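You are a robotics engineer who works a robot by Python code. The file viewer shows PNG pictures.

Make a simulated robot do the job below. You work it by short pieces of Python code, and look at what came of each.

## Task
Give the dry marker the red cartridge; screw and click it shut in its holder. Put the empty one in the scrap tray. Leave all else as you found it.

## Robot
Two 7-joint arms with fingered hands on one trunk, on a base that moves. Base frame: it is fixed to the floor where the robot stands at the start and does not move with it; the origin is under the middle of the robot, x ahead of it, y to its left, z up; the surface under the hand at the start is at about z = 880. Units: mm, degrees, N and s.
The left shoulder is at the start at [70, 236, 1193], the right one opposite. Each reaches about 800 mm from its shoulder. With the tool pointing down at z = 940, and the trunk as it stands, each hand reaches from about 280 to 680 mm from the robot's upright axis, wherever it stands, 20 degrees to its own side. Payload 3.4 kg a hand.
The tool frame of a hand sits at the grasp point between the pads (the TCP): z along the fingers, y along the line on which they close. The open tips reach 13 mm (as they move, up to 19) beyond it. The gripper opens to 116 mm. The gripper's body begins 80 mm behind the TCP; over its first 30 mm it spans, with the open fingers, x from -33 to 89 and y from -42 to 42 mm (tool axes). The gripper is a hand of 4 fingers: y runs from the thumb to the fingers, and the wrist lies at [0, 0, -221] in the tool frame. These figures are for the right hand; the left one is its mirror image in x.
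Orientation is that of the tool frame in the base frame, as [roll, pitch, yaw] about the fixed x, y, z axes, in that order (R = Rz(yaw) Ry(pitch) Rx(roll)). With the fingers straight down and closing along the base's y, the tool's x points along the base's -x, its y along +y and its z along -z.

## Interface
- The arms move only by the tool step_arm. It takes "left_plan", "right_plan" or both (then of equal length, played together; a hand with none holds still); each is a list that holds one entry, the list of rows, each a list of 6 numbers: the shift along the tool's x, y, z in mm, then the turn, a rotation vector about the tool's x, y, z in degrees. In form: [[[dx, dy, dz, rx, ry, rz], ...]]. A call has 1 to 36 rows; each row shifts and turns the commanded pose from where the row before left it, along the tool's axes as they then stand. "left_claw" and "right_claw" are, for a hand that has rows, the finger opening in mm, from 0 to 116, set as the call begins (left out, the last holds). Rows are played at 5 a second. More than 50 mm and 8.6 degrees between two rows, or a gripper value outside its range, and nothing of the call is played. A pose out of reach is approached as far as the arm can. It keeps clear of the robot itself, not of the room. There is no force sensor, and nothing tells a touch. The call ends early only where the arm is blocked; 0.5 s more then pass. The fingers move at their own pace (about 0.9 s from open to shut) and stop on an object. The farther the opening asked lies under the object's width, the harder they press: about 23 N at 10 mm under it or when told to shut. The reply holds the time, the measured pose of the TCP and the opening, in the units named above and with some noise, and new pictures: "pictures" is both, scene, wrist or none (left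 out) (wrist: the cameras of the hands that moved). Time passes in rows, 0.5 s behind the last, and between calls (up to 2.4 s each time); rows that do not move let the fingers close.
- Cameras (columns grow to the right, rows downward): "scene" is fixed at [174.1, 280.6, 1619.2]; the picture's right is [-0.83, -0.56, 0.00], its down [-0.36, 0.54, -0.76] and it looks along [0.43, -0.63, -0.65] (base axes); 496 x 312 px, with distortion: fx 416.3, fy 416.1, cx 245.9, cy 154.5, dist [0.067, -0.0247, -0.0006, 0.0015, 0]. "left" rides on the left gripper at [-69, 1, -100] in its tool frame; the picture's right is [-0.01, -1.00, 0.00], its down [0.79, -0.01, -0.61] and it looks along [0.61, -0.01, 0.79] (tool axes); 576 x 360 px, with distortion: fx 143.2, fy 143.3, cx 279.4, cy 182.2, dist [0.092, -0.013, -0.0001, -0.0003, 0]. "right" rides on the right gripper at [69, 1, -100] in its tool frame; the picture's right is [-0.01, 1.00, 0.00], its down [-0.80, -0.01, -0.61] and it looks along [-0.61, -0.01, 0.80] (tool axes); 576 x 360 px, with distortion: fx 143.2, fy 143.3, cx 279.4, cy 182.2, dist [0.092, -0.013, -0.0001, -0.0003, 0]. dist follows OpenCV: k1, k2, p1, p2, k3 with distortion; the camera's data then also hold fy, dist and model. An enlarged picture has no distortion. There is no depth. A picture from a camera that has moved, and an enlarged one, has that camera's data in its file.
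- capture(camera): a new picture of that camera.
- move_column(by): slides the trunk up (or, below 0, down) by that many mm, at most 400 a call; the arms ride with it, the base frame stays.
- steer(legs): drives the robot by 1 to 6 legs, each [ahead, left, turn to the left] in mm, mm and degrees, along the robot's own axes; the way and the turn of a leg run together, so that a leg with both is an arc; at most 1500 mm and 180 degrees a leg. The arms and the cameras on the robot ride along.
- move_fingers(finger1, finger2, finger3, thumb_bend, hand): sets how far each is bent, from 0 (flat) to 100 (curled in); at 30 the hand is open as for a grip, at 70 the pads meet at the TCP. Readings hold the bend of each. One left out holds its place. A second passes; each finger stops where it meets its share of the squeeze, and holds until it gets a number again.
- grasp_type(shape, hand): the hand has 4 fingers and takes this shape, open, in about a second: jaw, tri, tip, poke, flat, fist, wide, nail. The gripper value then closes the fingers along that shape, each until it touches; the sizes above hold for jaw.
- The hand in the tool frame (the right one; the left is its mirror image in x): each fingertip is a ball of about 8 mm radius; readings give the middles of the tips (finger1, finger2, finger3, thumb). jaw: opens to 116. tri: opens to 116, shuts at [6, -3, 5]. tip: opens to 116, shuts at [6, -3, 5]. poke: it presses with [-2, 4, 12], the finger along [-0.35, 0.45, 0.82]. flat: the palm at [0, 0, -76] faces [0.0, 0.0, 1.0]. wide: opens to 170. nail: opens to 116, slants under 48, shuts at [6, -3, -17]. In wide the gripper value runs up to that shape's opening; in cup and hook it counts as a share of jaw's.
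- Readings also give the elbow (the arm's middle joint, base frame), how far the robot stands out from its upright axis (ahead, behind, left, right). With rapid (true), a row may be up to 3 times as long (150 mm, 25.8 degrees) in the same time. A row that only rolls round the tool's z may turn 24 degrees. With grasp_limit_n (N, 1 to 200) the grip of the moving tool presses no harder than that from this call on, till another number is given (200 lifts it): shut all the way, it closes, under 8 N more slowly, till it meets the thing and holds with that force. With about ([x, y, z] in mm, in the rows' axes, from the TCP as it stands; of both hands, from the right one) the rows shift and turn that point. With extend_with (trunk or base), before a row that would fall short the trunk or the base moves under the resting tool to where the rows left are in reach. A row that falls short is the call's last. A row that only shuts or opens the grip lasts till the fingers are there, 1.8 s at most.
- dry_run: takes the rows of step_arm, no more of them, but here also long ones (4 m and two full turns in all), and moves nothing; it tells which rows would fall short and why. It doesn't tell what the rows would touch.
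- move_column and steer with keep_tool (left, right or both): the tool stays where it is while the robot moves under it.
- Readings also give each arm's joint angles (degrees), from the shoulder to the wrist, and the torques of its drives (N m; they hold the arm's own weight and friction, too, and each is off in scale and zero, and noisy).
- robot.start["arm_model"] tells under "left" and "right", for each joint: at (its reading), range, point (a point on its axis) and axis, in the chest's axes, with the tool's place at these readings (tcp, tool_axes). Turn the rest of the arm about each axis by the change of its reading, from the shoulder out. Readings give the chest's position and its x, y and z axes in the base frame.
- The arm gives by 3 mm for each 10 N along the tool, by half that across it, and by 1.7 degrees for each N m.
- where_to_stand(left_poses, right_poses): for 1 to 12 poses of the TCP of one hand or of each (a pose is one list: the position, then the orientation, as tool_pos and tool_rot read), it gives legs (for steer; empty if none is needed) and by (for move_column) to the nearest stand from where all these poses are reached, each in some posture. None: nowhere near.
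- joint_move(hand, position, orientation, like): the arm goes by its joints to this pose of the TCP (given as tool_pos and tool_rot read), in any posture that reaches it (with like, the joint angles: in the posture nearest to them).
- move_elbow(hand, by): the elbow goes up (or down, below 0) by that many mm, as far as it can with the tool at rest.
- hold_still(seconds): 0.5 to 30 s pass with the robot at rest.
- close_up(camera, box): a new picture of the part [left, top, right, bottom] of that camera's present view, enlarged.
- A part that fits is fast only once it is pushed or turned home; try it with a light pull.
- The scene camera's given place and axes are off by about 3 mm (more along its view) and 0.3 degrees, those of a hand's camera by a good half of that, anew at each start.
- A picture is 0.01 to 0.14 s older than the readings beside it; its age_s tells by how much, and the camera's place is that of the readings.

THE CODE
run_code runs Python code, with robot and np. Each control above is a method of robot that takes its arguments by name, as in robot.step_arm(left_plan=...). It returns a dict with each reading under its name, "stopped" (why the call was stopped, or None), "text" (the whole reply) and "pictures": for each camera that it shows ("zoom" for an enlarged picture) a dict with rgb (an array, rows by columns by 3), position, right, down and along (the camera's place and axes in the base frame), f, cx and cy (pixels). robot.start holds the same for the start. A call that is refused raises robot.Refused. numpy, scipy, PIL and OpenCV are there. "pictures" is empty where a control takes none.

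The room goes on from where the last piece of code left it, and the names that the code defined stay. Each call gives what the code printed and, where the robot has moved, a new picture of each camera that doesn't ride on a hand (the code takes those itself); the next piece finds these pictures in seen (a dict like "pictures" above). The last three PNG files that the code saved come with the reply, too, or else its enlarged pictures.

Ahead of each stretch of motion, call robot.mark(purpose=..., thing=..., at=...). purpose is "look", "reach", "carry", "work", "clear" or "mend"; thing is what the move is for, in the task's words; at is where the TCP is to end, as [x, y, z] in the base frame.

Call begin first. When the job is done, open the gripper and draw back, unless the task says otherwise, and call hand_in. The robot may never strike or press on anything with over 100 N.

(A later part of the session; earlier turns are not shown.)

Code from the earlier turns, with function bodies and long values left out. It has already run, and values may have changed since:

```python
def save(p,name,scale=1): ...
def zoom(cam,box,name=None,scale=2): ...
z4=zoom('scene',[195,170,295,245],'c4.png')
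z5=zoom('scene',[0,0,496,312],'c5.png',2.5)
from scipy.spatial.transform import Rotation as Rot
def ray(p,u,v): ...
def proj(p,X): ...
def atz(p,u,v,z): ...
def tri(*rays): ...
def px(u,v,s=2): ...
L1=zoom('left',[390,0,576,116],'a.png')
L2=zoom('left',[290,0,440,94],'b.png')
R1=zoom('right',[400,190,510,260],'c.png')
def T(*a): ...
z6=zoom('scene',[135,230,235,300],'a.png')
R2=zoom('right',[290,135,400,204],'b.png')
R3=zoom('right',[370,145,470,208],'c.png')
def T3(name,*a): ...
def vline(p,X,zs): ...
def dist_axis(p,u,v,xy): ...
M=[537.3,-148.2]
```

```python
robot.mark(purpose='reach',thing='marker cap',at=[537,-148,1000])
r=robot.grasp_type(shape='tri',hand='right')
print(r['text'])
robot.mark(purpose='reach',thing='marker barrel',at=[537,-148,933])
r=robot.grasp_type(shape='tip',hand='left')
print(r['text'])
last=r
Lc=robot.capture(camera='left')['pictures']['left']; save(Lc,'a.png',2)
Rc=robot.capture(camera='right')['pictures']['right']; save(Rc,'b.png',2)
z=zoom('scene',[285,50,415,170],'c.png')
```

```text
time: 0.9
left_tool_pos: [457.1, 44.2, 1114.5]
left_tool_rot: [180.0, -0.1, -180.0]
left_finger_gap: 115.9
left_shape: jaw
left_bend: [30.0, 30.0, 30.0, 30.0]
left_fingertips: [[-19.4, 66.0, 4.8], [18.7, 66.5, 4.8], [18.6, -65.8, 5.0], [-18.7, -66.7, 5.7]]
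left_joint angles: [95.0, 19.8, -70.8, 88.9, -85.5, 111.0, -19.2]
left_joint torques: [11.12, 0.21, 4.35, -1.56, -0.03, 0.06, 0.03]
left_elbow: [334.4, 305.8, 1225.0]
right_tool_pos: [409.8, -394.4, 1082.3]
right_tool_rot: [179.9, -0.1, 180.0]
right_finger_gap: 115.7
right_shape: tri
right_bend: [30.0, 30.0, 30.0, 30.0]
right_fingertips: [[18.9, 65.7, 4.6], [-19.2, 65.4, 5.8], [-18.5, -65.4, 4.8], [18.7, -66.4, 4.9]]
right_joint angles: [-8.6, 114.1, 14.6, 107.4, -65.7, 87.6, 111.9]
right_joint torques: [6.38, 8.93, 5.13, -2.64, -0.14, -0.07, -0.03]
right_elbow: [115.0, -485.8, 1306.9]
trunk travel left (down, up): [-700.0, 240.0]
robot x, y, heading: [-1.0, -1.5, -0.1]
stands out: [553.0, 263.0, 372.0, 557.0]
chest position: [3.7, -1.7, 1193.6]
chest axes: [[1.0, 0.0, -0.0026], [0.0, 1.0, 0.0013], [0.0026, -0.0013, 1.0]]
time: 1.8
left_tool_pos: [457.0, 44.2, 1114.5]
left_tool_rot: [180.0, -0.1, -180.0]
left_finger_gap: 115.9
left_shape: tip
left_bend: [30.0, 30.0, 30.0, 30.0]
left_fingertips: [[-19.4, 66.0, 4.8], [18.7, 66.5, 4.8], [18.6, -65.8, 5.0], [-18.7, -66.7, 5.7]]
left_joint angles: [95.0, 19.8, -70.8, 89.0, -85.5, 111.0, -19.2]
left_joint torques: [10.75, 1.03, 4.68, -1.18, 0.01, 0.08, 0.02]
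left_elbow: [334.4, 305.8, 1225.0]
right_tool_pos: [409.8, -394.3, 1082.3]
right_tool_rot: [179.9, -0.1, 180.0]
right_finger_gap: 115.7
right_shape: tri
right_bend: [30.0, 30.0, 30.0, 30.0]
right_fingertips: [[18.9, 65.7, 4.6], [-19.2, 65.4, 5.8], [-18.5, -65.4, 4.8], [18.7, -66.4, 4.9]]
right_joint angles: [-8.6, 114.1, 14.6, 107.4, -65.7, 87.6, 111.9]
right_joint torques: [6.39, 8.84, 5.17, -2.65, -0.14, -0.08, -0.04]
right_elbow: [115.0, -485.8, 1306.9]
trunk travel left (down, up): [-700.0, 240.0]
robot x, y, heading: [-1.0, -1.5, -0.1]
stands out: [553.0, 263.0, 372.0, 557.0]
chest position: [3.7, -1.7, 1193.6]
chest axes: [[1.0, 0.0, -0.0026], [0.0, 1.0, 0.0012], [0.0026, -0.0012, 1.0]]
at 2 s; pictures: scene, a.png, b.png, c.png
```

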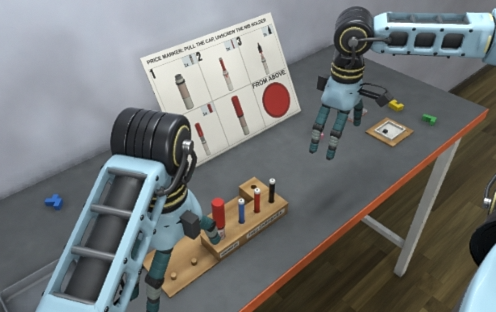

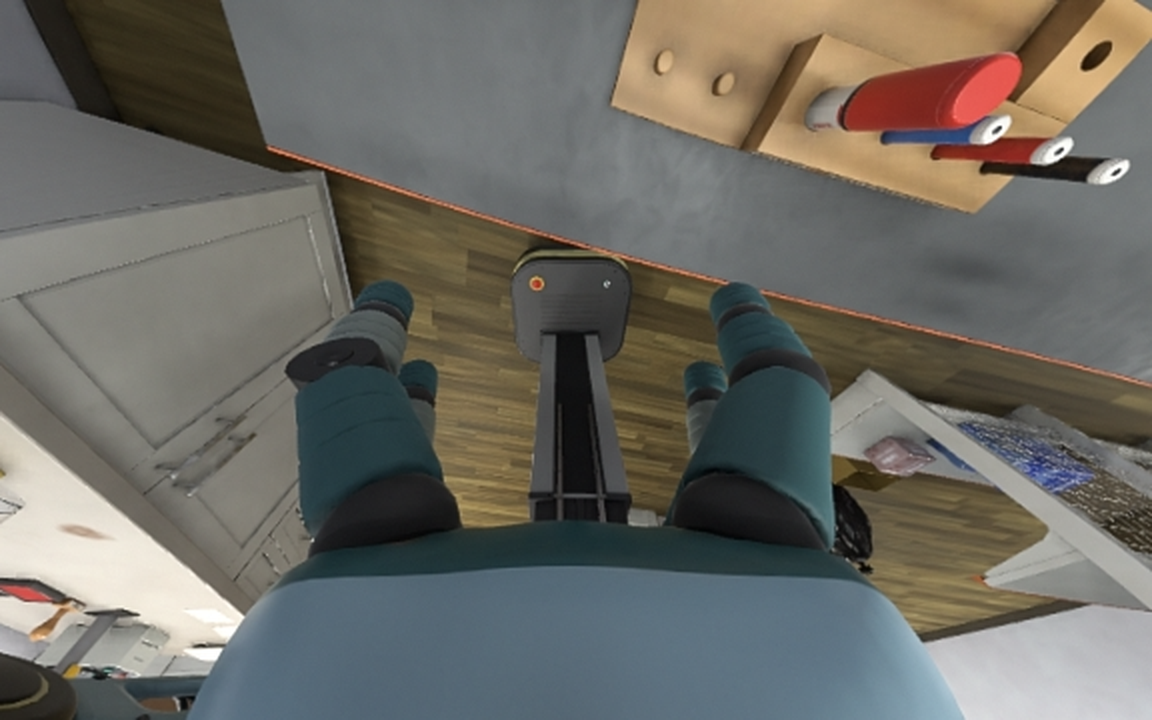

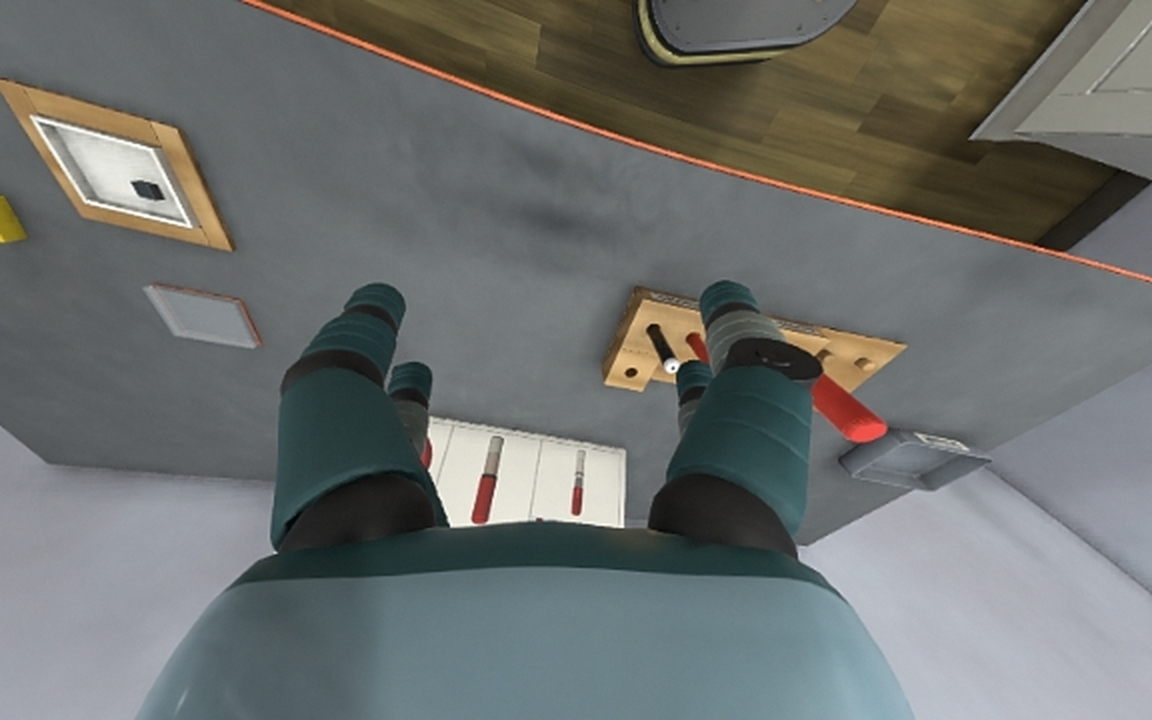

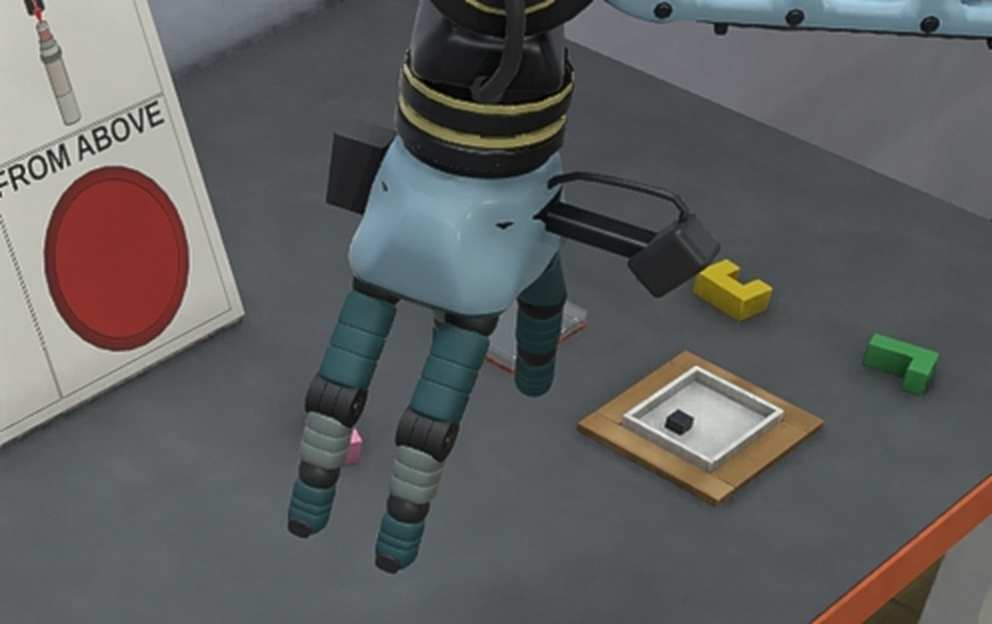

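```python
from scipy.spatial.transform import Slerp
def Rap(alpha,psi,roll=0):
    a,p=np.radians([alpha,psi])
    z=np.array([np.cos(a)*np.cos(p),np.cos(a)*np.sin(p),-np.sin(a)])
    x=np.array([-np.sin(a)*np.cos(p),-np.sin(a)*np.sin(p),-np.cos(a)])
    return np.array([x,np.cross(z,x),z]).T@Rot.from_euler('z',roll,degrees=True).as_matrix()
def meas(r,h):
    return np.array(r[h+'_tool_pos'],float),Rot.from_euler('xyz',r[h+'_tool_rot'],degrees=True).as_matrix()
cmd={h:meas(last,h) for h in ('left','right')}
def rows_from(start,poses):
    p,R=start; out=[]
    for q,Q in poses:
        out.append([float(v) for v in np.r_[R.T@(np.array(q)-p),Rot.from_matrix(R.T@Q).as_rotvec(degrees=True)]]); p,R=np.array(q),Q
    return out
def ease(n):
    t=np.arange(1,n+1)/n; return t*t*(3-2*t)*0.75+0.25*t
def line(a,b,n,smooth=True):
    s=ease(n) if smooth else np.arange(1,n+1)/n
    rv=Rot.from_matrix(a[1].T@b[1]).as_rotvec()
    return [(a[0]+(np.array(b[0])-a[0])*t,a[1]@Rot.from_rotvec(rv*t).as_matrix()) for t in s]
def path(pts,n,rad=25):
    """rounded polyline through poses, eased, n rows"""
    P=[np.array(p[0],float) for p in pts]
    seg=[max(np.linalg.norm(P[i+1]-P[i]),4*np.degrees(Rot.from_matrix(pts[i][1].T@pts[i+1][1]).magnitude()),1e-3) for i in range(len(P)-1)]
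    S=np.r_[0,np.cumsum(seg)]
    sl=Slerp(S,Rot.from_matrix([p[1] for p in pts]))
    def pos(s): return np.array([np.interp(s,S,[p[k] for p in P]) for k in range(3)])
    out=[]
    for s in np.clip(ease(n)*S[-1],0,S[-1]):
        w=min(rad,s,S[-1]-s); ss=np.clip(np.linspace(s-w,s+w,11),0,S[-1])
        out.append((np.mean([pos(x) for x in ss],0),sl(ss).mean().as_matrix()))
    out[-1]=(P[-1],pts[-1][1])
    return out
def show(r,hs=('left','right')):
    print('t',r['time'],'stopped',r['stopped'])
    for h in hs:
        p,R=meas(r,h)
        print(h,p,r[h+'_tool_rot'],'err',p-cmd[h][0],Rot.from_matrix(R@cmd[h][1].T).as_rotvec(degrees=True),'gap',r[h+'_finger_gap'],'bend',r[h+'_bend'])
        print('   tips',np.array(r[h+'_fingertips']).tolist()); print('   q',r[h+'_joint angles'],'tq',r[h+'_joint torques'],'elb',r[h+'_elbow'])
def go(left=None,right=None,dry=False,quiet=False,**kw):
    global last
    n=max(len(left or []),len(right or [])); a={}
    for h,ps in (('left',left),('right',right)):
        if ps:
            ps=list(ps)+[ps[-1]]*(n-len(ps)); a[h+'_plan']=[rows_from(cmd[h],ps)]
    if dry:
        for k,v in a.items():
            v=np.array(v[0]); print(k,len(v),'max step',np.linalg.norm(v[:,:3],axis=1).max().round(1),np.linalg.norm(v[:,3:],axis=1).max().round(1))
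        r=robot.dry_run(**a); print(r['text']); return r
    r=robot.step_arm(**a,**kw); last=r
    for h,ps in (('left',left),('right',right)):
        if ps: cmd[h]=(np.array(ps[-1][0],float),ps[-1][1])
    if r['stopped']: print('STOPPED',r['text'])
    if not quiet: show(r,[h for h,ps in (('left',left),('right',right)) if ps])
    return r
Lp=line(cmd['left'],(np.array([425,-95,1000.]),Rap(25,-22)),13)
Rp=line(cmd['right'],(np.array([535,-150,1080.]),Rap(90,-14)),13)
go(Lp,Rp,dry=True)
```

```text
left_plan 13 max step 19.3 7.2
right_plan 13 max step 29.0 1.5
right hand would fall short: row 12, 13 (row 12: joint 1, 2 at its end (1 is at the shoulder); short by 7.0 mm and 0.0 degrees; another posture of the arm reaches the last pose; with extend_with the robot looks for a place from which the rows are in reach)
left fingertips at the last pose, as now bent (base frame): [[461.0, -37.0, 1015.0], [446.0, -31.0, 980.0], [397.0, -153.0, 980.0], [412.0, -159.0, 1015.0]]
right fingertips at the last pose, as now bent (base frame): [[532.0, -82.0, 1076.0], [569.0, -91.0, 1076.0], [537.0, -219.0, 1076.0], [500.0, -210.0, 1076.0]]
at 2 s; pictures: scene
```

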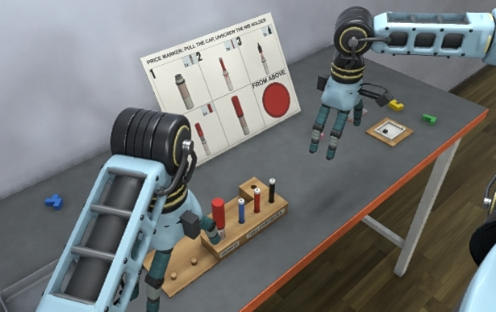

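```python
from scipy.optimize import least_squares
AM=robot.start['arm_model']
chest=np.array(last['chest position'])
def fk(h,q,ch=None):
    m=AM[h]; ch=chest if ch is None else ch
    R=np.eye(3); t=np.zeros(3); pts=[]
    for i in range(7):
        a=np.array(m['axis'][i]); a=a/np.linalg.norm(a); p=np.array(m['point'][i])
        pts.append(R@p+t+ch)
        Ri=Rot.from_rotvec(a*np.radians(q[i]-m['at'][i])).as_matrix()
        t=t+R@(p-Ri@p); R=R@Ri
    return R@np.array(m['tcp'])+t+ch, R@np.array(m['tool_axes']).T, np.array(pts)
for h in ('left','right'):
    p,R,pts=fk(h,last[h+'_joint angles']); print(p,R.round(2).tolist(),pts[3])
def ik(h,p,R,q0,ch=None,elz=None,w=0.02):
    rg=np.array(AM[h]['range']); q0=np.clip(q0,rg[:,0]+.1,rg[:,1]-.1)
    def f(q):
        P,Q,pts=fk(h,q,ch)
        e=np.r_[P-p,4*Rot.from_matrix(Q@R.T).as_rotvec(degrees=True),w*(q-q0)]
        if elz is not None: e=np.r_[e,0.3*(pts[3][2]-elz)]
        return e
    s=least_squares(f,q0,bounds=(rg[:,0],rg[:,1]))
    P,Q,pts=fk(h,s.x,ch)
    return s.x,round(float(np.linalg.norm(s.fun[:6])),1),pts[3]
rng=np.random.default_rng(0)
def sols(h,p,R,ch=None,n=40):
    rg=np.array(AM[h]['range']); out=[]
    for i in range(n):
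        q,e,el=ik(h,np.array(p,float),R,rng.uniform(rg[:,0],rg[:,1]),ch,w=0.001)
        if e<0.5: out.append((q,el,np.min(np.minimum(q-rg[:,0],rg[:,1]-q)[:6])))
    out.sort(key=lambda s:-s[2]); return out
for q,el,m in sols('right',[535,-150,1000],Rap(90,-14),n=60)[:14]: print(q,el,round(m,1))
print()
for q,el,m in sols('right',[535,-150,1080],Rap(90,-14),n=60)[:8]: print(q,el,round(m,1))
```

```text
[ 455.6   45.8 1116.5] [[-1.0, 0.0, 0.0], [0.0, 1.0, 0.0], [-0.0, 0.0, -1.0]] [ 335.2  303.  1226.8]
[ 407.7 -394.4 1085.6] [[-1.0, 0.0, 0.0], [0.0, 1.0, 0.0], [-0.0, 0.0, -1.0]] [ 115.4 -482.9 1307.4]
[ 114.3   27.9 -120.9   82.1  114.7  -75.5  -30.8] [ 307.2 -342.2 1285.8] 26.1
[ 117.8   25.8 -126.5   82.1  -60.6   72.5  147.6] [ 305.  -334.2 1299.4] 20.5
[ 90.1  32.9 -85.5  82.2  89.6 -94.5 -26.7] [ 315.8 -360.6 1197.7] 20.5
[ 89.2  32.8 -84.2  82.1 -91.3  95.2 153.3] [ 316.  -360.3 1194.5] 19.8
[ 88.9  32.7 -83.8  82.1 -91.6  95.5 153.3] [ 316.1 -360.2 1193.4] 19.5
[ 122.2   22.4 -133.9   82.1  -53.7   68.5  144.8] [ 301.5 -321.  1317.1] 13.1
[  67.3   24.9  -51.4   82.2   63.8 -113.5  -31.3] [ 315.3 -331.1 1112.2] 1.5
[ 129.1   14.4 -147.    82.1  -38.9   61.7  137.7] [ 293.8 -288.9 1345.9] 0.0
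[  65.7   23.7  -48.7   82.2   61.3 -115.   -32.2] [ 314.9 -326.4 1105.7] 0.0
[  65.8   23.6  -48.7   82.1 -118.7  115.   147.8] [ 314.9 -326.3 1105.8] 0.0
[ 129.1   14.4 -147.    82.1  -38.9   61.7  137.7] [ 293.8 -288.9 1345.9] 0.0
[  65.7   23.7  -48.7   82.2   61.3 -115.   -32.2] [ 314.9 -326.4 1105.7] 0.0
[  65.7   23.7  -48.7   82.2   61.3 -115.   -32.2] [ 314.9 -326.4 1105.7] 0.0
[  65.8   23.6  -48.7   82.1 -118.7  115.   147.8] [ 314.9 -326.3 1105.8] 0.0

[ 118.6   28.2 -113.8   78.2  116.5  -86.7  -32.1] [ 298.3 -342.2 1306.1] 28.3
[ 116.8   28.8 -111.    78.2  114.4  -88.1  -31.4] [ 300.3 -344.7 1299.5] 26.9
[ 111.1   30.3 -102.3   78.2  -71.9   92.5  150.3] [ 306.  -350.  1279.3] 22.5
[ 110.2   30.5 -101.    78.2  107.2  -93.2  -29.5] [ 306.8 -350.7 1276.3] 21.8
[107.9  30.8 -97.6  78.2 -75.2  94.9 151. ] [ 308.9 -351.7 1268.3] 20.1
[105.3  31.  -93.6  78.2 102.1 -96.9 -28.5] [ 311.2 -352.6 1259. ] 18.1
[102.8  31.1 -89.9  78.2  99.6 -98.8 -28.1] [ 313.2 -352.9 1250.2] 16.2
[ 131.1   20.3 -134.9   78.2  -45.5   76.5  140.6] [ 282.  -312.  1352.9] 12.1
at 2 s; pictures: none, as the robot has not moved
```

```python
q0=np.array(last['right_joint angles'])
for tgt in ([520,-175,1095],[500,-200,1090]):
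    q1,e,el=ik('right',np.array(tgt,float),Rap(90,-14),np.array([108,31,-98,80,-75,95,151.]))
    print(q1,e,el)
    for t in np.linspace(0,1,11):
        p,R,pts=fk('right',q0+(q1-q0)*t); print(round(t,1),p,R[:,2].round(2).tolist(),pts[3],pts[5])
```

```text
[110.2  36.3 -97.3  83.3 -74.3  96.7 150.8] 0.0 [ 294.3 -375.3 1273.4]
0.0 [ 407.7 -394.4 1085.6] [0.0, 0.0, -1.0] [ 115.4 -482.9 1307.4] [ 407.2 -394.3 1307.1]
0.1 [ 401.9 -418.9 1075.4] [0.04, 0.12, -0.99] [  94.5 -498.2 1274.5] [ 393.9 -444.4 1295.3]
0.2 [ 402.8 -423.2 1057.3] [0.06, 0.24, -0.97] [  88.3 -507.3 1237.5] [ 389.6 -475.7 1272.1]
0.3 [ 412.5 -408.2 1038. ] [0.06, 0.35, -0.93] [  97.3 -509.9 1201.9] [ 398.2 -485.9 1245. ]
0.4 [ 429.2 -377.4 1023.7] [0.05, 0.44, -0.9] [ 119.9 -506.  1173.1] [ 419.2 -474.9 1222.3]
0.5 [ 449.1 -335.7 1017.9] [0.0, 0.49, -0.87] [ 152.6 -495.9 1155.7] [ 448.1 -444.8 1210.6]
0.6 [ 468.1 -289.4 1021. ] [-0.05, 0.5, -0.87] [ 190.6 -480.2 1152.5] [ 478.4 -399.5 1212.9]
0.7 [ 483.7 -245.  1031.4] [-0.09, 0.45, -0.89] [ 228.6 -459.4 1164.4] [ 503.6 -344.1 1228.5]
0.8 [ 496.1 -208.5 1047. ] [-0.1, 0.34, -0.93] [ 261.3 -434.4 1190.5] [ 519.2 -284.5 1253.8]
0.9 [ 507.5 -184.3 1067.5] [-0.08, 0.19, -0.98] [ 284.2 -406.  1228.1] [ 524.2 -226.5 1284.3]
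1.0 [ 520. -175. 1095.] [-0.0, 0.0, -1.0] [ 294.3 -375.3 1273.4] [ 520.1 -174.9 1316.5]
[110.7  43.2 -97.5  90.8 -74.7  96.6 151.5] 0.0 [ 276.3 -402.7 1269. ]
0.0 [ 407.7 -394.4 1085.6] [0.0, 0.0, -1.0] [ 115.4 -482.9 1307.4] [ 407.2 -394.3 1307.1]
0.1 [ 400.2 -417.3 1076.5] [0.03, 0.1, -0.99] [  94.2 -497.2 1277.7] [ 393.1 -439.7 1296.8]
0.2 [ 399.  -421.3 1060.3] [0.05, 0.21, -0.98] [  86.5 -506.3 1243.8] [ 387.2 -468.1 1276.5]
0.3 [ 406.  -407.9 1043. ] [0.06, 0.31, -0.95] [  92.8 -509.9 1210.7] [ 393.  -477.6 1252.9]
0.4 [ 419.6 -380.1 1029.9] [0.04, 0.4, -0.92] [ 111.8 -508.  1183.3] [ 410.  -468.3 1232.9]
0.5 [ 436.6 -342.7 1024.2] [0.01, 0.45, -0.89] [ 140.5 -500.7 1165.9] [ 434.4 -441.9 1222.3]
0.6 [ 453.3 -301.1 1026.5] [-0.03, 0.45, -0.89] [ 174.9 -488.6 1161.2] [ 460.5 -401.7 1223.7]
0.7 [ 467.4 -261.2 1035.2] [-0.07, 0.41, -0.91] [ 210.2 -472.  1170.4] [ 482.7 -352.3 1236.6]
0.8 [ 478.8 -228.5 1048.7] [-0.08, 0.32, -0.94] [ 241.5 -451.7 1193. ] [ 497.1 -298.8 1258. ]
0.9 [ 489.  -207.2 1066.4] [-0.06, 0.18, -0.98] [ 264.6 -428.4 1226.9] [ 502.5 -246.4 1284. ]
1.0 [ 500. -200. 1090.] [-0.0, -0.0, -1.0] [ 276.3 -402.7 1269. ] [ 500.1 -199.9 1311.5]
at 2 s; pictures: none, as the robot has not moved
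```

```python
Lp=line(cmd['left'],(np.array([425,-95,1000.]),Rap(25,-22)),13)
Rp=line(cmd['right'],(np.array([415,-370,1120.]),Rap(90,-3)),13)
d=go(Lp,Rp,dry=True)
if 'short' not in d['text']:
    robot.mark(purpose='reach',thing='marker barrel and cap',at=[425,-95,1000])
    r=go(Lp,Rp,left_claw=50,right_claw=46)
    Lc=robot.capture(camera='left')['pictures']['left']; save(Lc,'a.png',2)
    Rc=robot.capture(camera='right')['pictures']['right']; save(Rc,'b.png',2)
    z=zoom('scene',[0,0,496,312],'c.png',2.5)
```

```text
left_plan 13 max step 19.3 7.2
right_plan 13 max step 4.8 0.3
every row is in reach
left fingertips at the last pose, as now bent (base frame): [[461.0, -37.0, 1015.0], [446.0, -31.0, 980.0], [397.0, -153.0, 980.0], [412.0, -159.0, 1015.0]]
right fingertips at the last pose, as now bent (base frame): [[399.0, -303.0, 1116.0], [437.0, -305.0, 1116.0], [430.0, -437.0, 1116.0], [392.0, -435.0, 1116.0]]
t 5.8 stopped None
left [ 423.9  -92.9 1000.4] [179.7, 64.9, 157.6] err [-1.1  2.1  0.4] [ 0.2  0.  -0.1] gap 49.8 bend [53.0, 53.0, 53.0, 53.0]
   tips [[-18.8, 33.2, 5.9], [19.1, 33.1, 4.8], [19.2, -33.0, 3.7], [-19.0, -33.6, 3.9]]
   q [95.7, 7.7, -112.5, 125.5, -162.9, 86.5, 21.4] tq [8.36, 1.77, 4.19, -1.17, -0.9, 0.27, 0.02] elb [344.0, 244.0, 1207.0]
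right [ 414.8 -371.8 1120. ] [179.9, -0.2, 176.9] err [-0.2 -1.8  0. ] [ 0.1  0.2 -0.1] gap 46.1 bend [55.0, 55.0, 54.0, 54.0]
   tips [[19.4, 29.9, 4.3], [-18.4, 30.4, 5.0], [-19.0, -31.5, 3.3], [19.1, -31.2, 4.5]]
   q [-10.1, 120.7, 20.0, 105.2, -58.8, 89.3, 116.2] tq [6.95, 7.5, 4.75, -3.28, -0.1, -0.06, -0.03] elb [123.6, -462.8, 1333.0]
at 6 s; pictures: scene, a.png, b.png, c.png
```

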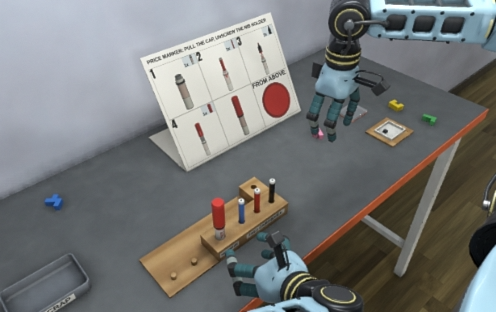

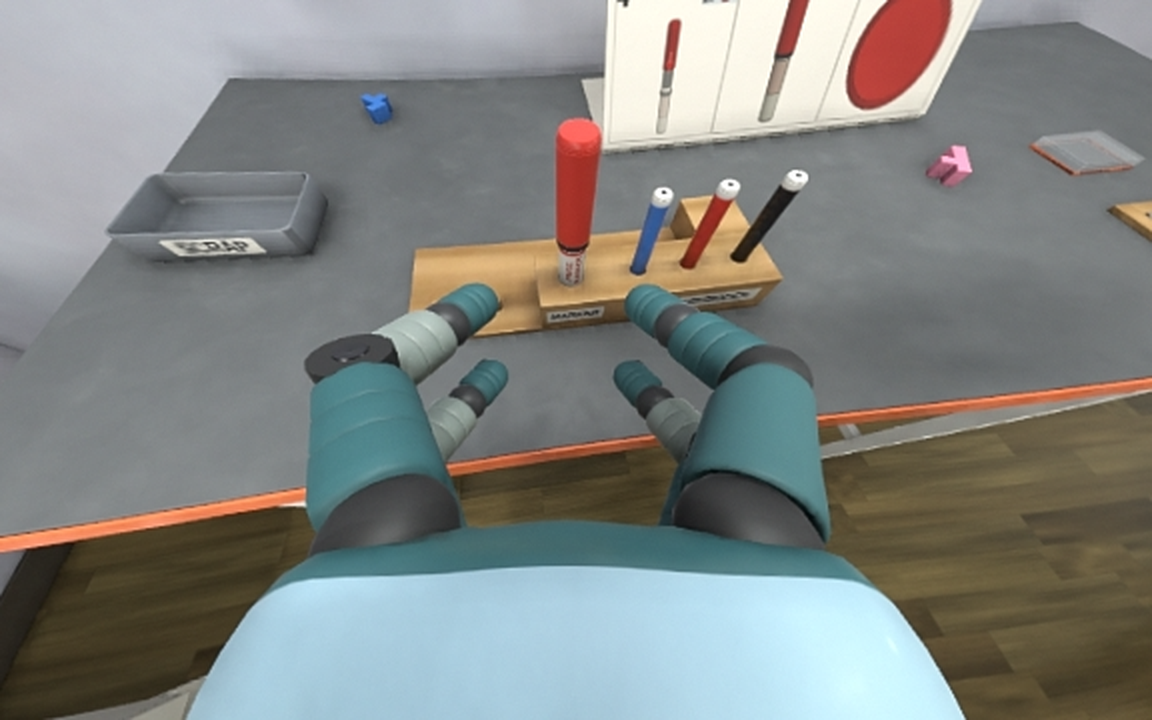

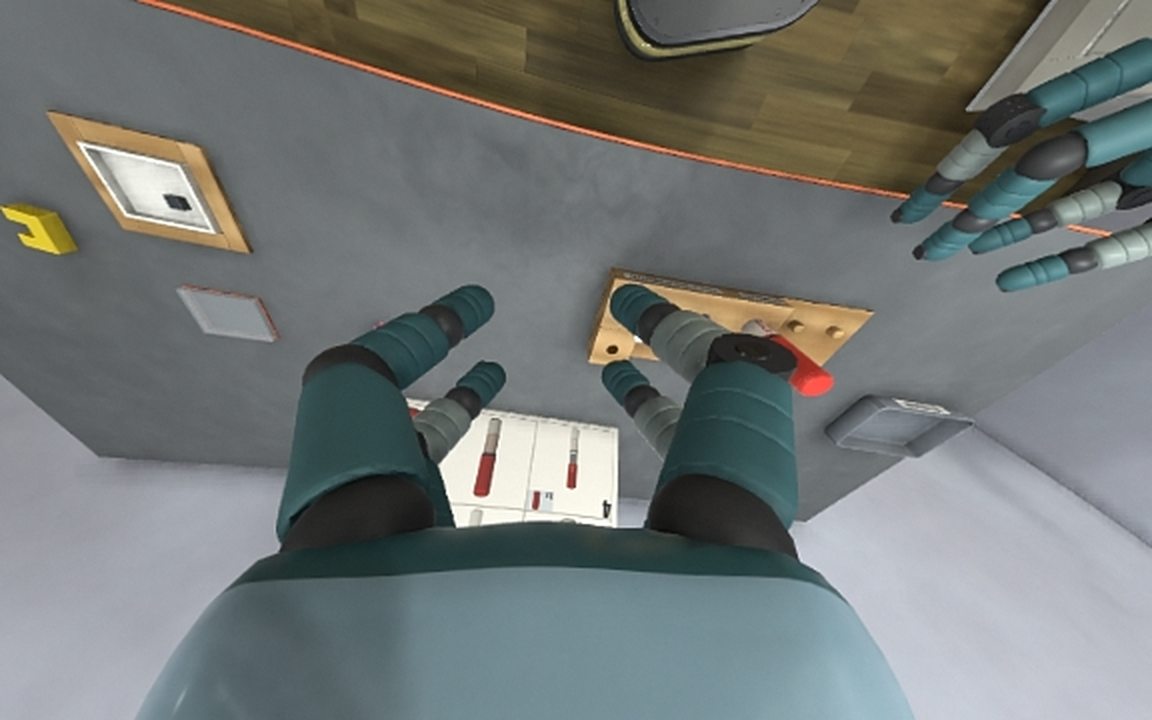

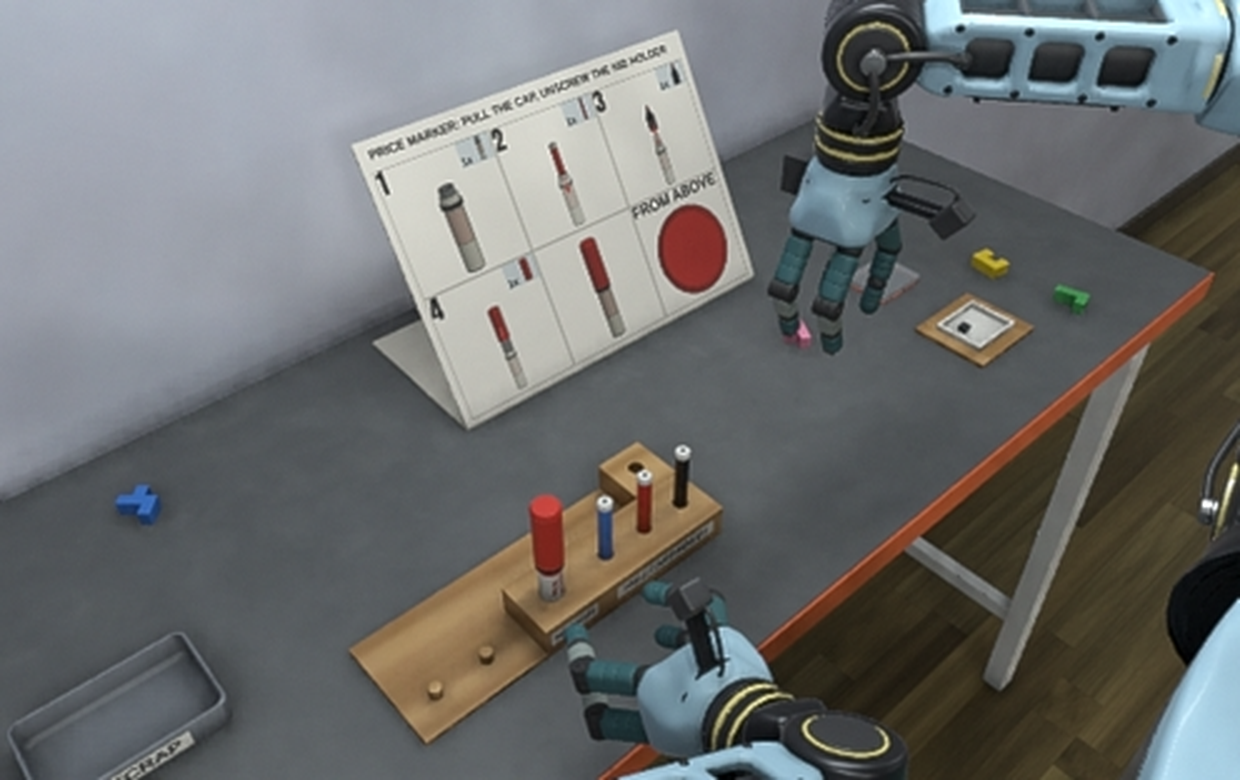

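```python
L3=zoom('left',[230,50,410,162],'a.png')
R4=zoom('right',[350,140,450,202],'b.png')
z10=zoom('scene',[165,165,295,290],'c.png')
```

```text
at 6 s; pictures: a.png, b.png, c.png
```

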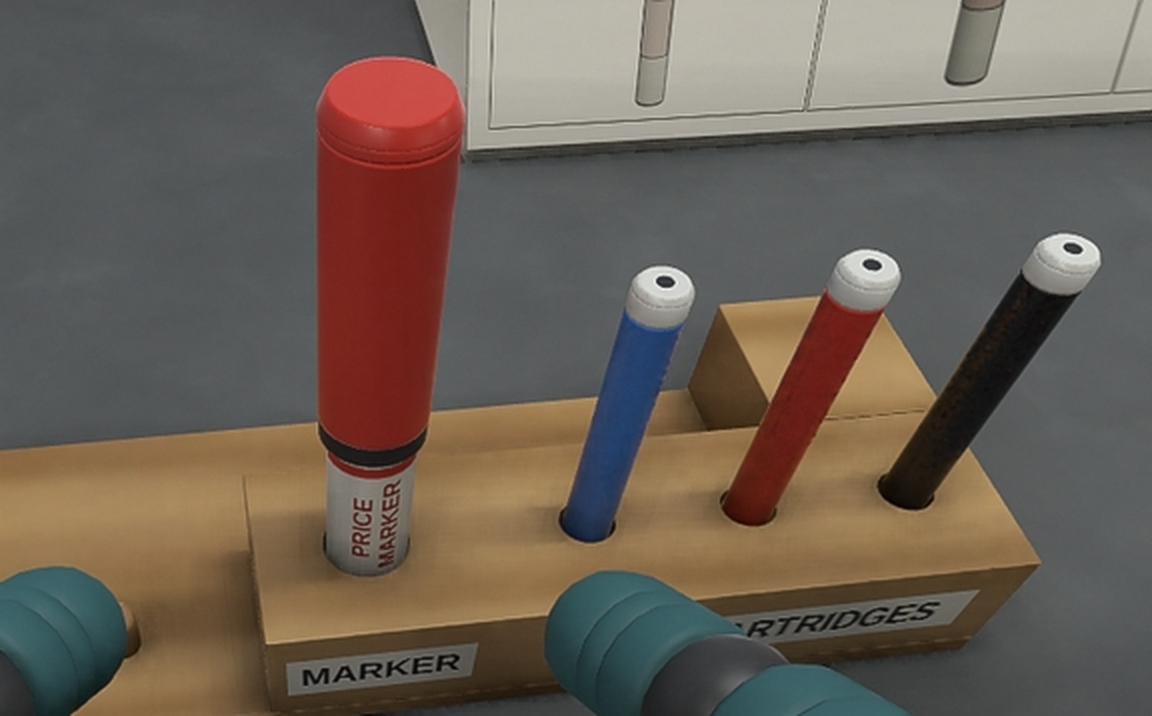

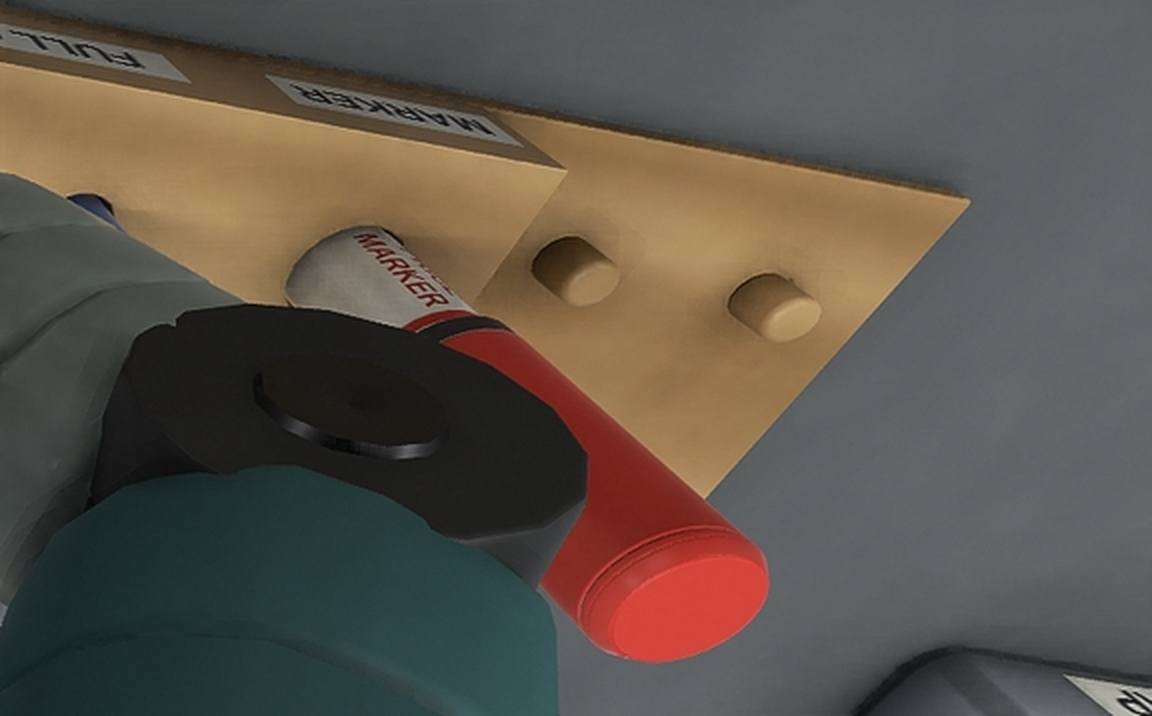

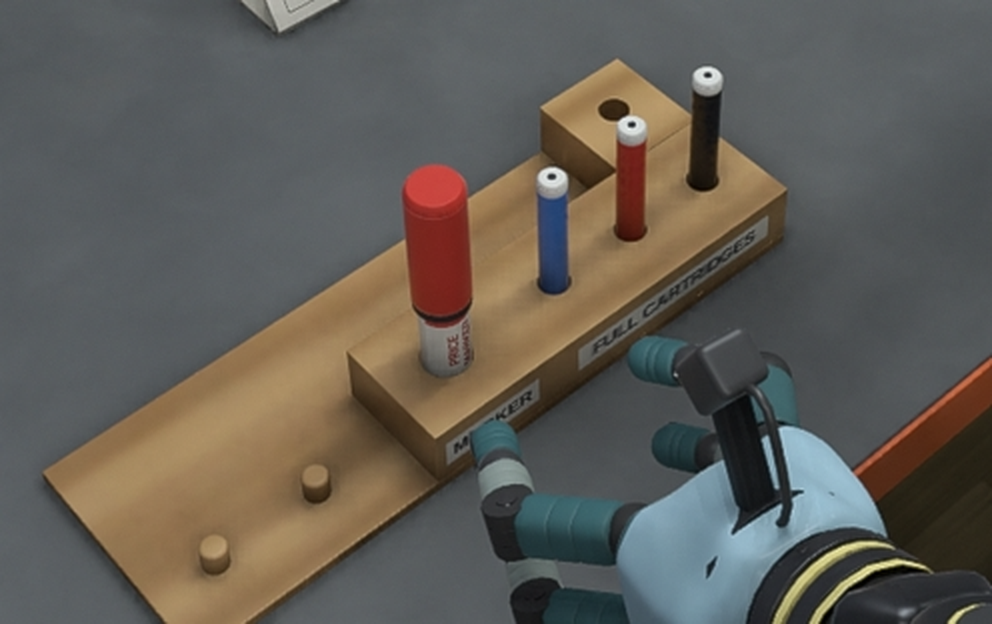

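```python
print('cap',T((L1,637,289),(R1,416,267),(L3,390,94),(R4,684,607)))
print('cap',T((L1,637,289),(L3,390,94)),T((R1,416,267),(L3,390,94)))
print('blue',T((L1,668,406),(L3,665,282)))
print('red',T((L1,837,476),(L3,872,264)))
print('black',T((L1,997,542),(L3,1072,248),(R2,512,504)))
print('c4',T((L2,701,551),(R3,554,281),(L3,267,644),(R4,566,171)))
print('c2',T((L1,620,647),(R2,357,147),(L3,1040,563)))
print('c1',T((L1,994,7),(R2,356,625),(L3,720,304)))
print('peg1',T((L2,571,302),(R3,550,389),(R4,593,285)))
print('peg2',T((L2,337,213),(R3,746,433),(R4,793,321)))
M=[537.3,-148.5]
for u,v in [(317,200),(457,200),(318,400),(432,400),(327,500),(412,500)]: print((u,v),dist_axis(L3,u,v,M))
print('hole',atz(L3,*px(366,546),915),'red hole',atz(L3,*px(749,503),915))
q0=np.array(last['right_joint angles'])
Rw=Rap(90,-14)
tgt=np.array([537.3,-148.5,1085])-19*Rw[:,0]
for tgt in (np.array([530,-175,1100.]),):
    q1,e,el=ik('right',tgt,Rw,np.array([112,31,-102,80,-72,95,151.]))
    print(q1,e,el)
    for t in np.linspace(0,1,11):
        p,R,pts=fk('right',q0+(q1-q0)*t); print(round(t,1),p,R[:,2].round(2).tolist(),pts[3],pts[5])
```

```text
cap (array([ 537.1, -149.3, 1019. ]), [0.55, 1.43, 1.33, 0.63])
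cap (array([ 536.9, -150.1, 1017.6]), [0.09, 0.09]) (array([ 536.5, -149.4, 1019.3]), [1.33, 1.33])
blue (array([ 521.6, -208.6,  979.7]), [0.48, 0.48])
red (array([ 510.5, -252.4,  979.8]), [0.71, 0.71])
black (array([ 499.6, -295.2,  981.1]), [0.92, 1.15, 1.52])
c4 (array([ 515.4, -113.1,  915. ]), [0.94, 1.22, 1.62, 1.15])
c2 (array([ 465. , -311.9,  914.3]), [0.57, 1.46, 1.31])
c1 (array([ 587.9, -291.7,  915.2]), [1.13, 1.59, 1.19])
peg1 (array([554.5, -80.7, 897.5]), [0.99, 0.52, 0.94])
peg2 (array([566.7, -32.3, 897.4]), [1.11, 0.43, 1.04])
(317, 200) (10.91, 1000.6)
(457, 200) (-15.06, 1001.7)
(318, 400) (10.9, 957.6)
(432, 400) (-14.76, 959.1)
(327, 500) (8.74, 928.3)
(412, 500) (-12.69, 929.8)
hole [ 534.4 -149.1  915. ] red hole [ 510.2 -252.2  915. ]
[ 112.9   34.1 -101.3   79.5  -71.7   95.4  148.4] 0.0 [ 295.6 -366.3 1284.2]
0.0 [ 412.2 -369.4 1126.1] [0.0, -0.0, -1.0] [ 122.7 -466.3 1335.6] [ 411.5 -369.2 1347.6]
0.1 [ 404.7 -410.  1118.5] [0.05, 0.12, -0.99] [  94.6 -488.2 1301.8] [ 393.  -437.1 1338. ]
0.2 [ 402.7 -427.3 1097.6] [0.09, 0.26, -0.96] [  82.8 -502.8 1261. ] [ 383.  -483.9 1310.8]
0.3 [ 410.6 -420.9 1071.7] [0.1, 0.38, -0.92] [  88.6 -509.5 1219.9] [ 388.4 -505.4 1275.2]
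0.4 [ 428.  -393.4 1049.4] [0.08, 0.48, -0.87] [ 110.6 -508.2 1185.4] [ 410.1 -500.7 1242.4]
0.5 [ 450.1 -350.5 1036.4] [0.03, 0.55, -0.84] [ 145.1 -499.2 1163.2] [ 443.1 -471.7 1221.6]
0.6 [ 471.6 -299.9 1034. ] [-0.03, 0.56, -0.83] [ 186.3 -482.9 1157.1] [ 479.1 -423.2 1217.9]
0.7 [ 489.2 -250.1 1040.5] [-0.09, 0.5, -0.86] [ 227.8 -460.4 1168.3] [ 509.5 -361.7 1230.7]
0.8 [ 502.8 -209.2 1053.3] [-0.12, 0.39, -0.91] [ 263.  -432.7 1195.8] [ 528.5 -295.1 1255.8]
0.9 [ 515.4 -183.1 1072. ] [-0.09, 0.22, -0.97] [ 286.8 -400.9 1236. ] [ 534.6 -230.8 1287.4]
1.0 [ 530. -175. 1100.] [0.0, 0.0, -1.0] [ 295.6 -366.3 1284.2] [ 530.1 -174.9 1321.5]
at 6 s; pictures: none, as the robot has not moved
```

```python
M=np.array([536.5,-150.0])
def pinch_pose(h,P,R):
    """TCP pose that puts the camera-side finger pair's middle at P"""
    off=np.array([19 if h=='right' else -19,0,4.5])
    return (np.array(P,float)-R@off,R)
tgt=pinch_pose('right',[*M,1085],Rw)[0]
q1,e,el=ik('right',tgt,Rw,np.array([113,31,-102,76,-72,95,150.]))
print(tgt,q1,e,el)
mn=1e9
for t in np.linspace(0,1,41):
    p,R,pts=fk('right',q0+(q1-q0)*t)
    for tip in last['right_fingertips']:
        X=p+R@np.array(tip)
        for c,top,rad in ((M,1020,13),([521.6,-208.6],981,7),([510.5,-252.4],981,7),([499.6,-295.2],981,7)):
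            dd=np.hypot(max(np.linalg.norm(X[:2]-c)-rad,0),max(X[2]-top,0))-8; mn=min(mn,dd)
print('least clearance',mn)
if mn>15:
    robot.mark(purpose='reach',thing='marker cap',at=[float(v) for v in tgt])
    r=robot.joint_move(hand='right',position=[float(v) for v in tgt],orientation=[float(v) for v in Rot.from_matrix(Rw).as_euler('xyz',degrees=True)],like=[float(v) for v in q1])
    last=r; cmd['right']=(tgt,Rw); show(r); print(r['chest position'])
    Rc=robot.capture(camera='right')['pictures']['right']; save(Rc,'a.png',2)
    Lc=robot.capture(camera='left')['pictures']['left']; save(Lc,'b.png',2)
    R5=zoom('right',[200,70,370,176],'c.png')
```

```text
[ 554.9 -154.6 1089.5] [ 110.7   27.2 -101.9   70.4  -71.9   94.2  145.9] 0.0 [ 312.  -336.1 1279.8]
least clearance 3.922227026251157
at 6 s; pictures: none, as the robot has not moved
```

```python
def jclear(q1):
    mn=1e9
    for t in np.linspace(0,1,41):
        p,R,pts=fk('right',q0+(q1-q0)*t)
        for tip in last['right_fingertips']:
            X=p+R@np.array(tip)
            for c,top,rad in ((M,1020,13),([521.6,-208.6],981,7),([510.5,-252.4],981,7),([499.6,-295.2],981,7)):
                dd=np.hypot(max(np.linalg.norm(X[:2]-c)-rad,0),max(X[2]-top,0))-8; mn=min(mn,dd)
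    return mn
tgt=np.array([543,-180,1108.])
q1,e,el=ik('right',tgt,Rw,np.array([117,31,-108,76,-66,92,148.]))
print(tgt,q1,e,el,jclear(q1))
if jclear(q1)>20:
    robot.mark(purpose='reach',thing='marker cap',at=[float(v) for v in tgt])
    r=robot.joint_move(hand='right',position=[float(v) for v in tgt],orientation=[float(v) for v in Rot.from_matrix(Rw).as_euler('xyz',degrees=True)],like=[float(v) for v in q1])
    last=r; cmd['right']=(tgt,Rw); show(r); print(r['chest position'])
    Rc=robot.capture(camera='right')['pictures']['right']; save(Rc,'a.png',2)
    Lc=robot.capture(camera='left')['pictures']['left']; save(Lc,'b.png',2)
    R5=zoom('right',[220,70,390,176],'c.png')
```

```text
[ 543. -180. 1108.] [ 117.3   31.2 -108.2   74.4  -66.8   93.3  144.1] 0.0 [ 294.7 -354.6 1300.8] 19.790486913565267
at 6 s; pictures: none, as the robot has not moved
```

```python
robot.mark(purpose='reach',thing='marker cap',at=[float(v) for v in tgt])
r=robot.joint_move(hand='right',position=[float(v) for v in tgt],orientation=[float(v) for v in Rot.from_matrix(Rw).as_euler('xyz',degrees=True)],like=[float(v) for v in q1])
last=r; cmd['right']=(tgt,Rw); show(r); print(r['chest position'])
Rc=robot.capture(camera='right')['pictures']['right']; save(Rc,'a.png',2)
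Lc=robot.capture(camera='left')['pictures']['left']; save(Lc,'b.png',2)
R5=zoom('right',[220,70,390,176],'c.png')
```

```text
t 9.4 stopped None
left [425.3 -92.4 999.8] [179.7, 64.8, 157.7] err [ 0.3  2.6 -0.2] [ 0.2  0.1 -0. ] gap 49.8 bend [53.0, 53.0, 53.0, 53.0]
   tips [[-18.8, 33.2, 5.9], [19.1, 33.1, 4.8], [19.2, -33.0, 3.7], [-19.0, -33.6, 3.9]]
   q [95.4, 7.4, -112.8, 125.2, -163.2, 86.6, 21.6] tq [8.33, 1.57, 4.23, -0.7, -0.93, 0.37, 0.03] elb [340.4, 244.2, 1208.2]
right [ 543.2 -180.2 1108.4] [-179.9, -0.2, 165.9] err [ 0.2 -0.2  0.4] [-0.   0.2 -0.1] gap 46.0 bend [54.0, 54.0, 54.0, 54.0]
   tips [[18.9, 30.8, 4.5], [-18.8, 30.9, 4.2], [-19.0, -31.5, 3.3], [19.1, -31.2, 4.5]]
   q [116.7, 31.8, -106.1, 75.0, -67.9, 94.5, 144.9] tq [12.93, -0.71, 4.78, -2.27, -0.13, -0.17, -0.02] elb [292.3, -357.8, 1297.9]
[3.2, -1.8, 1192.0]
at 9 s; pictures: scene, a.png, b.png, c.png
```

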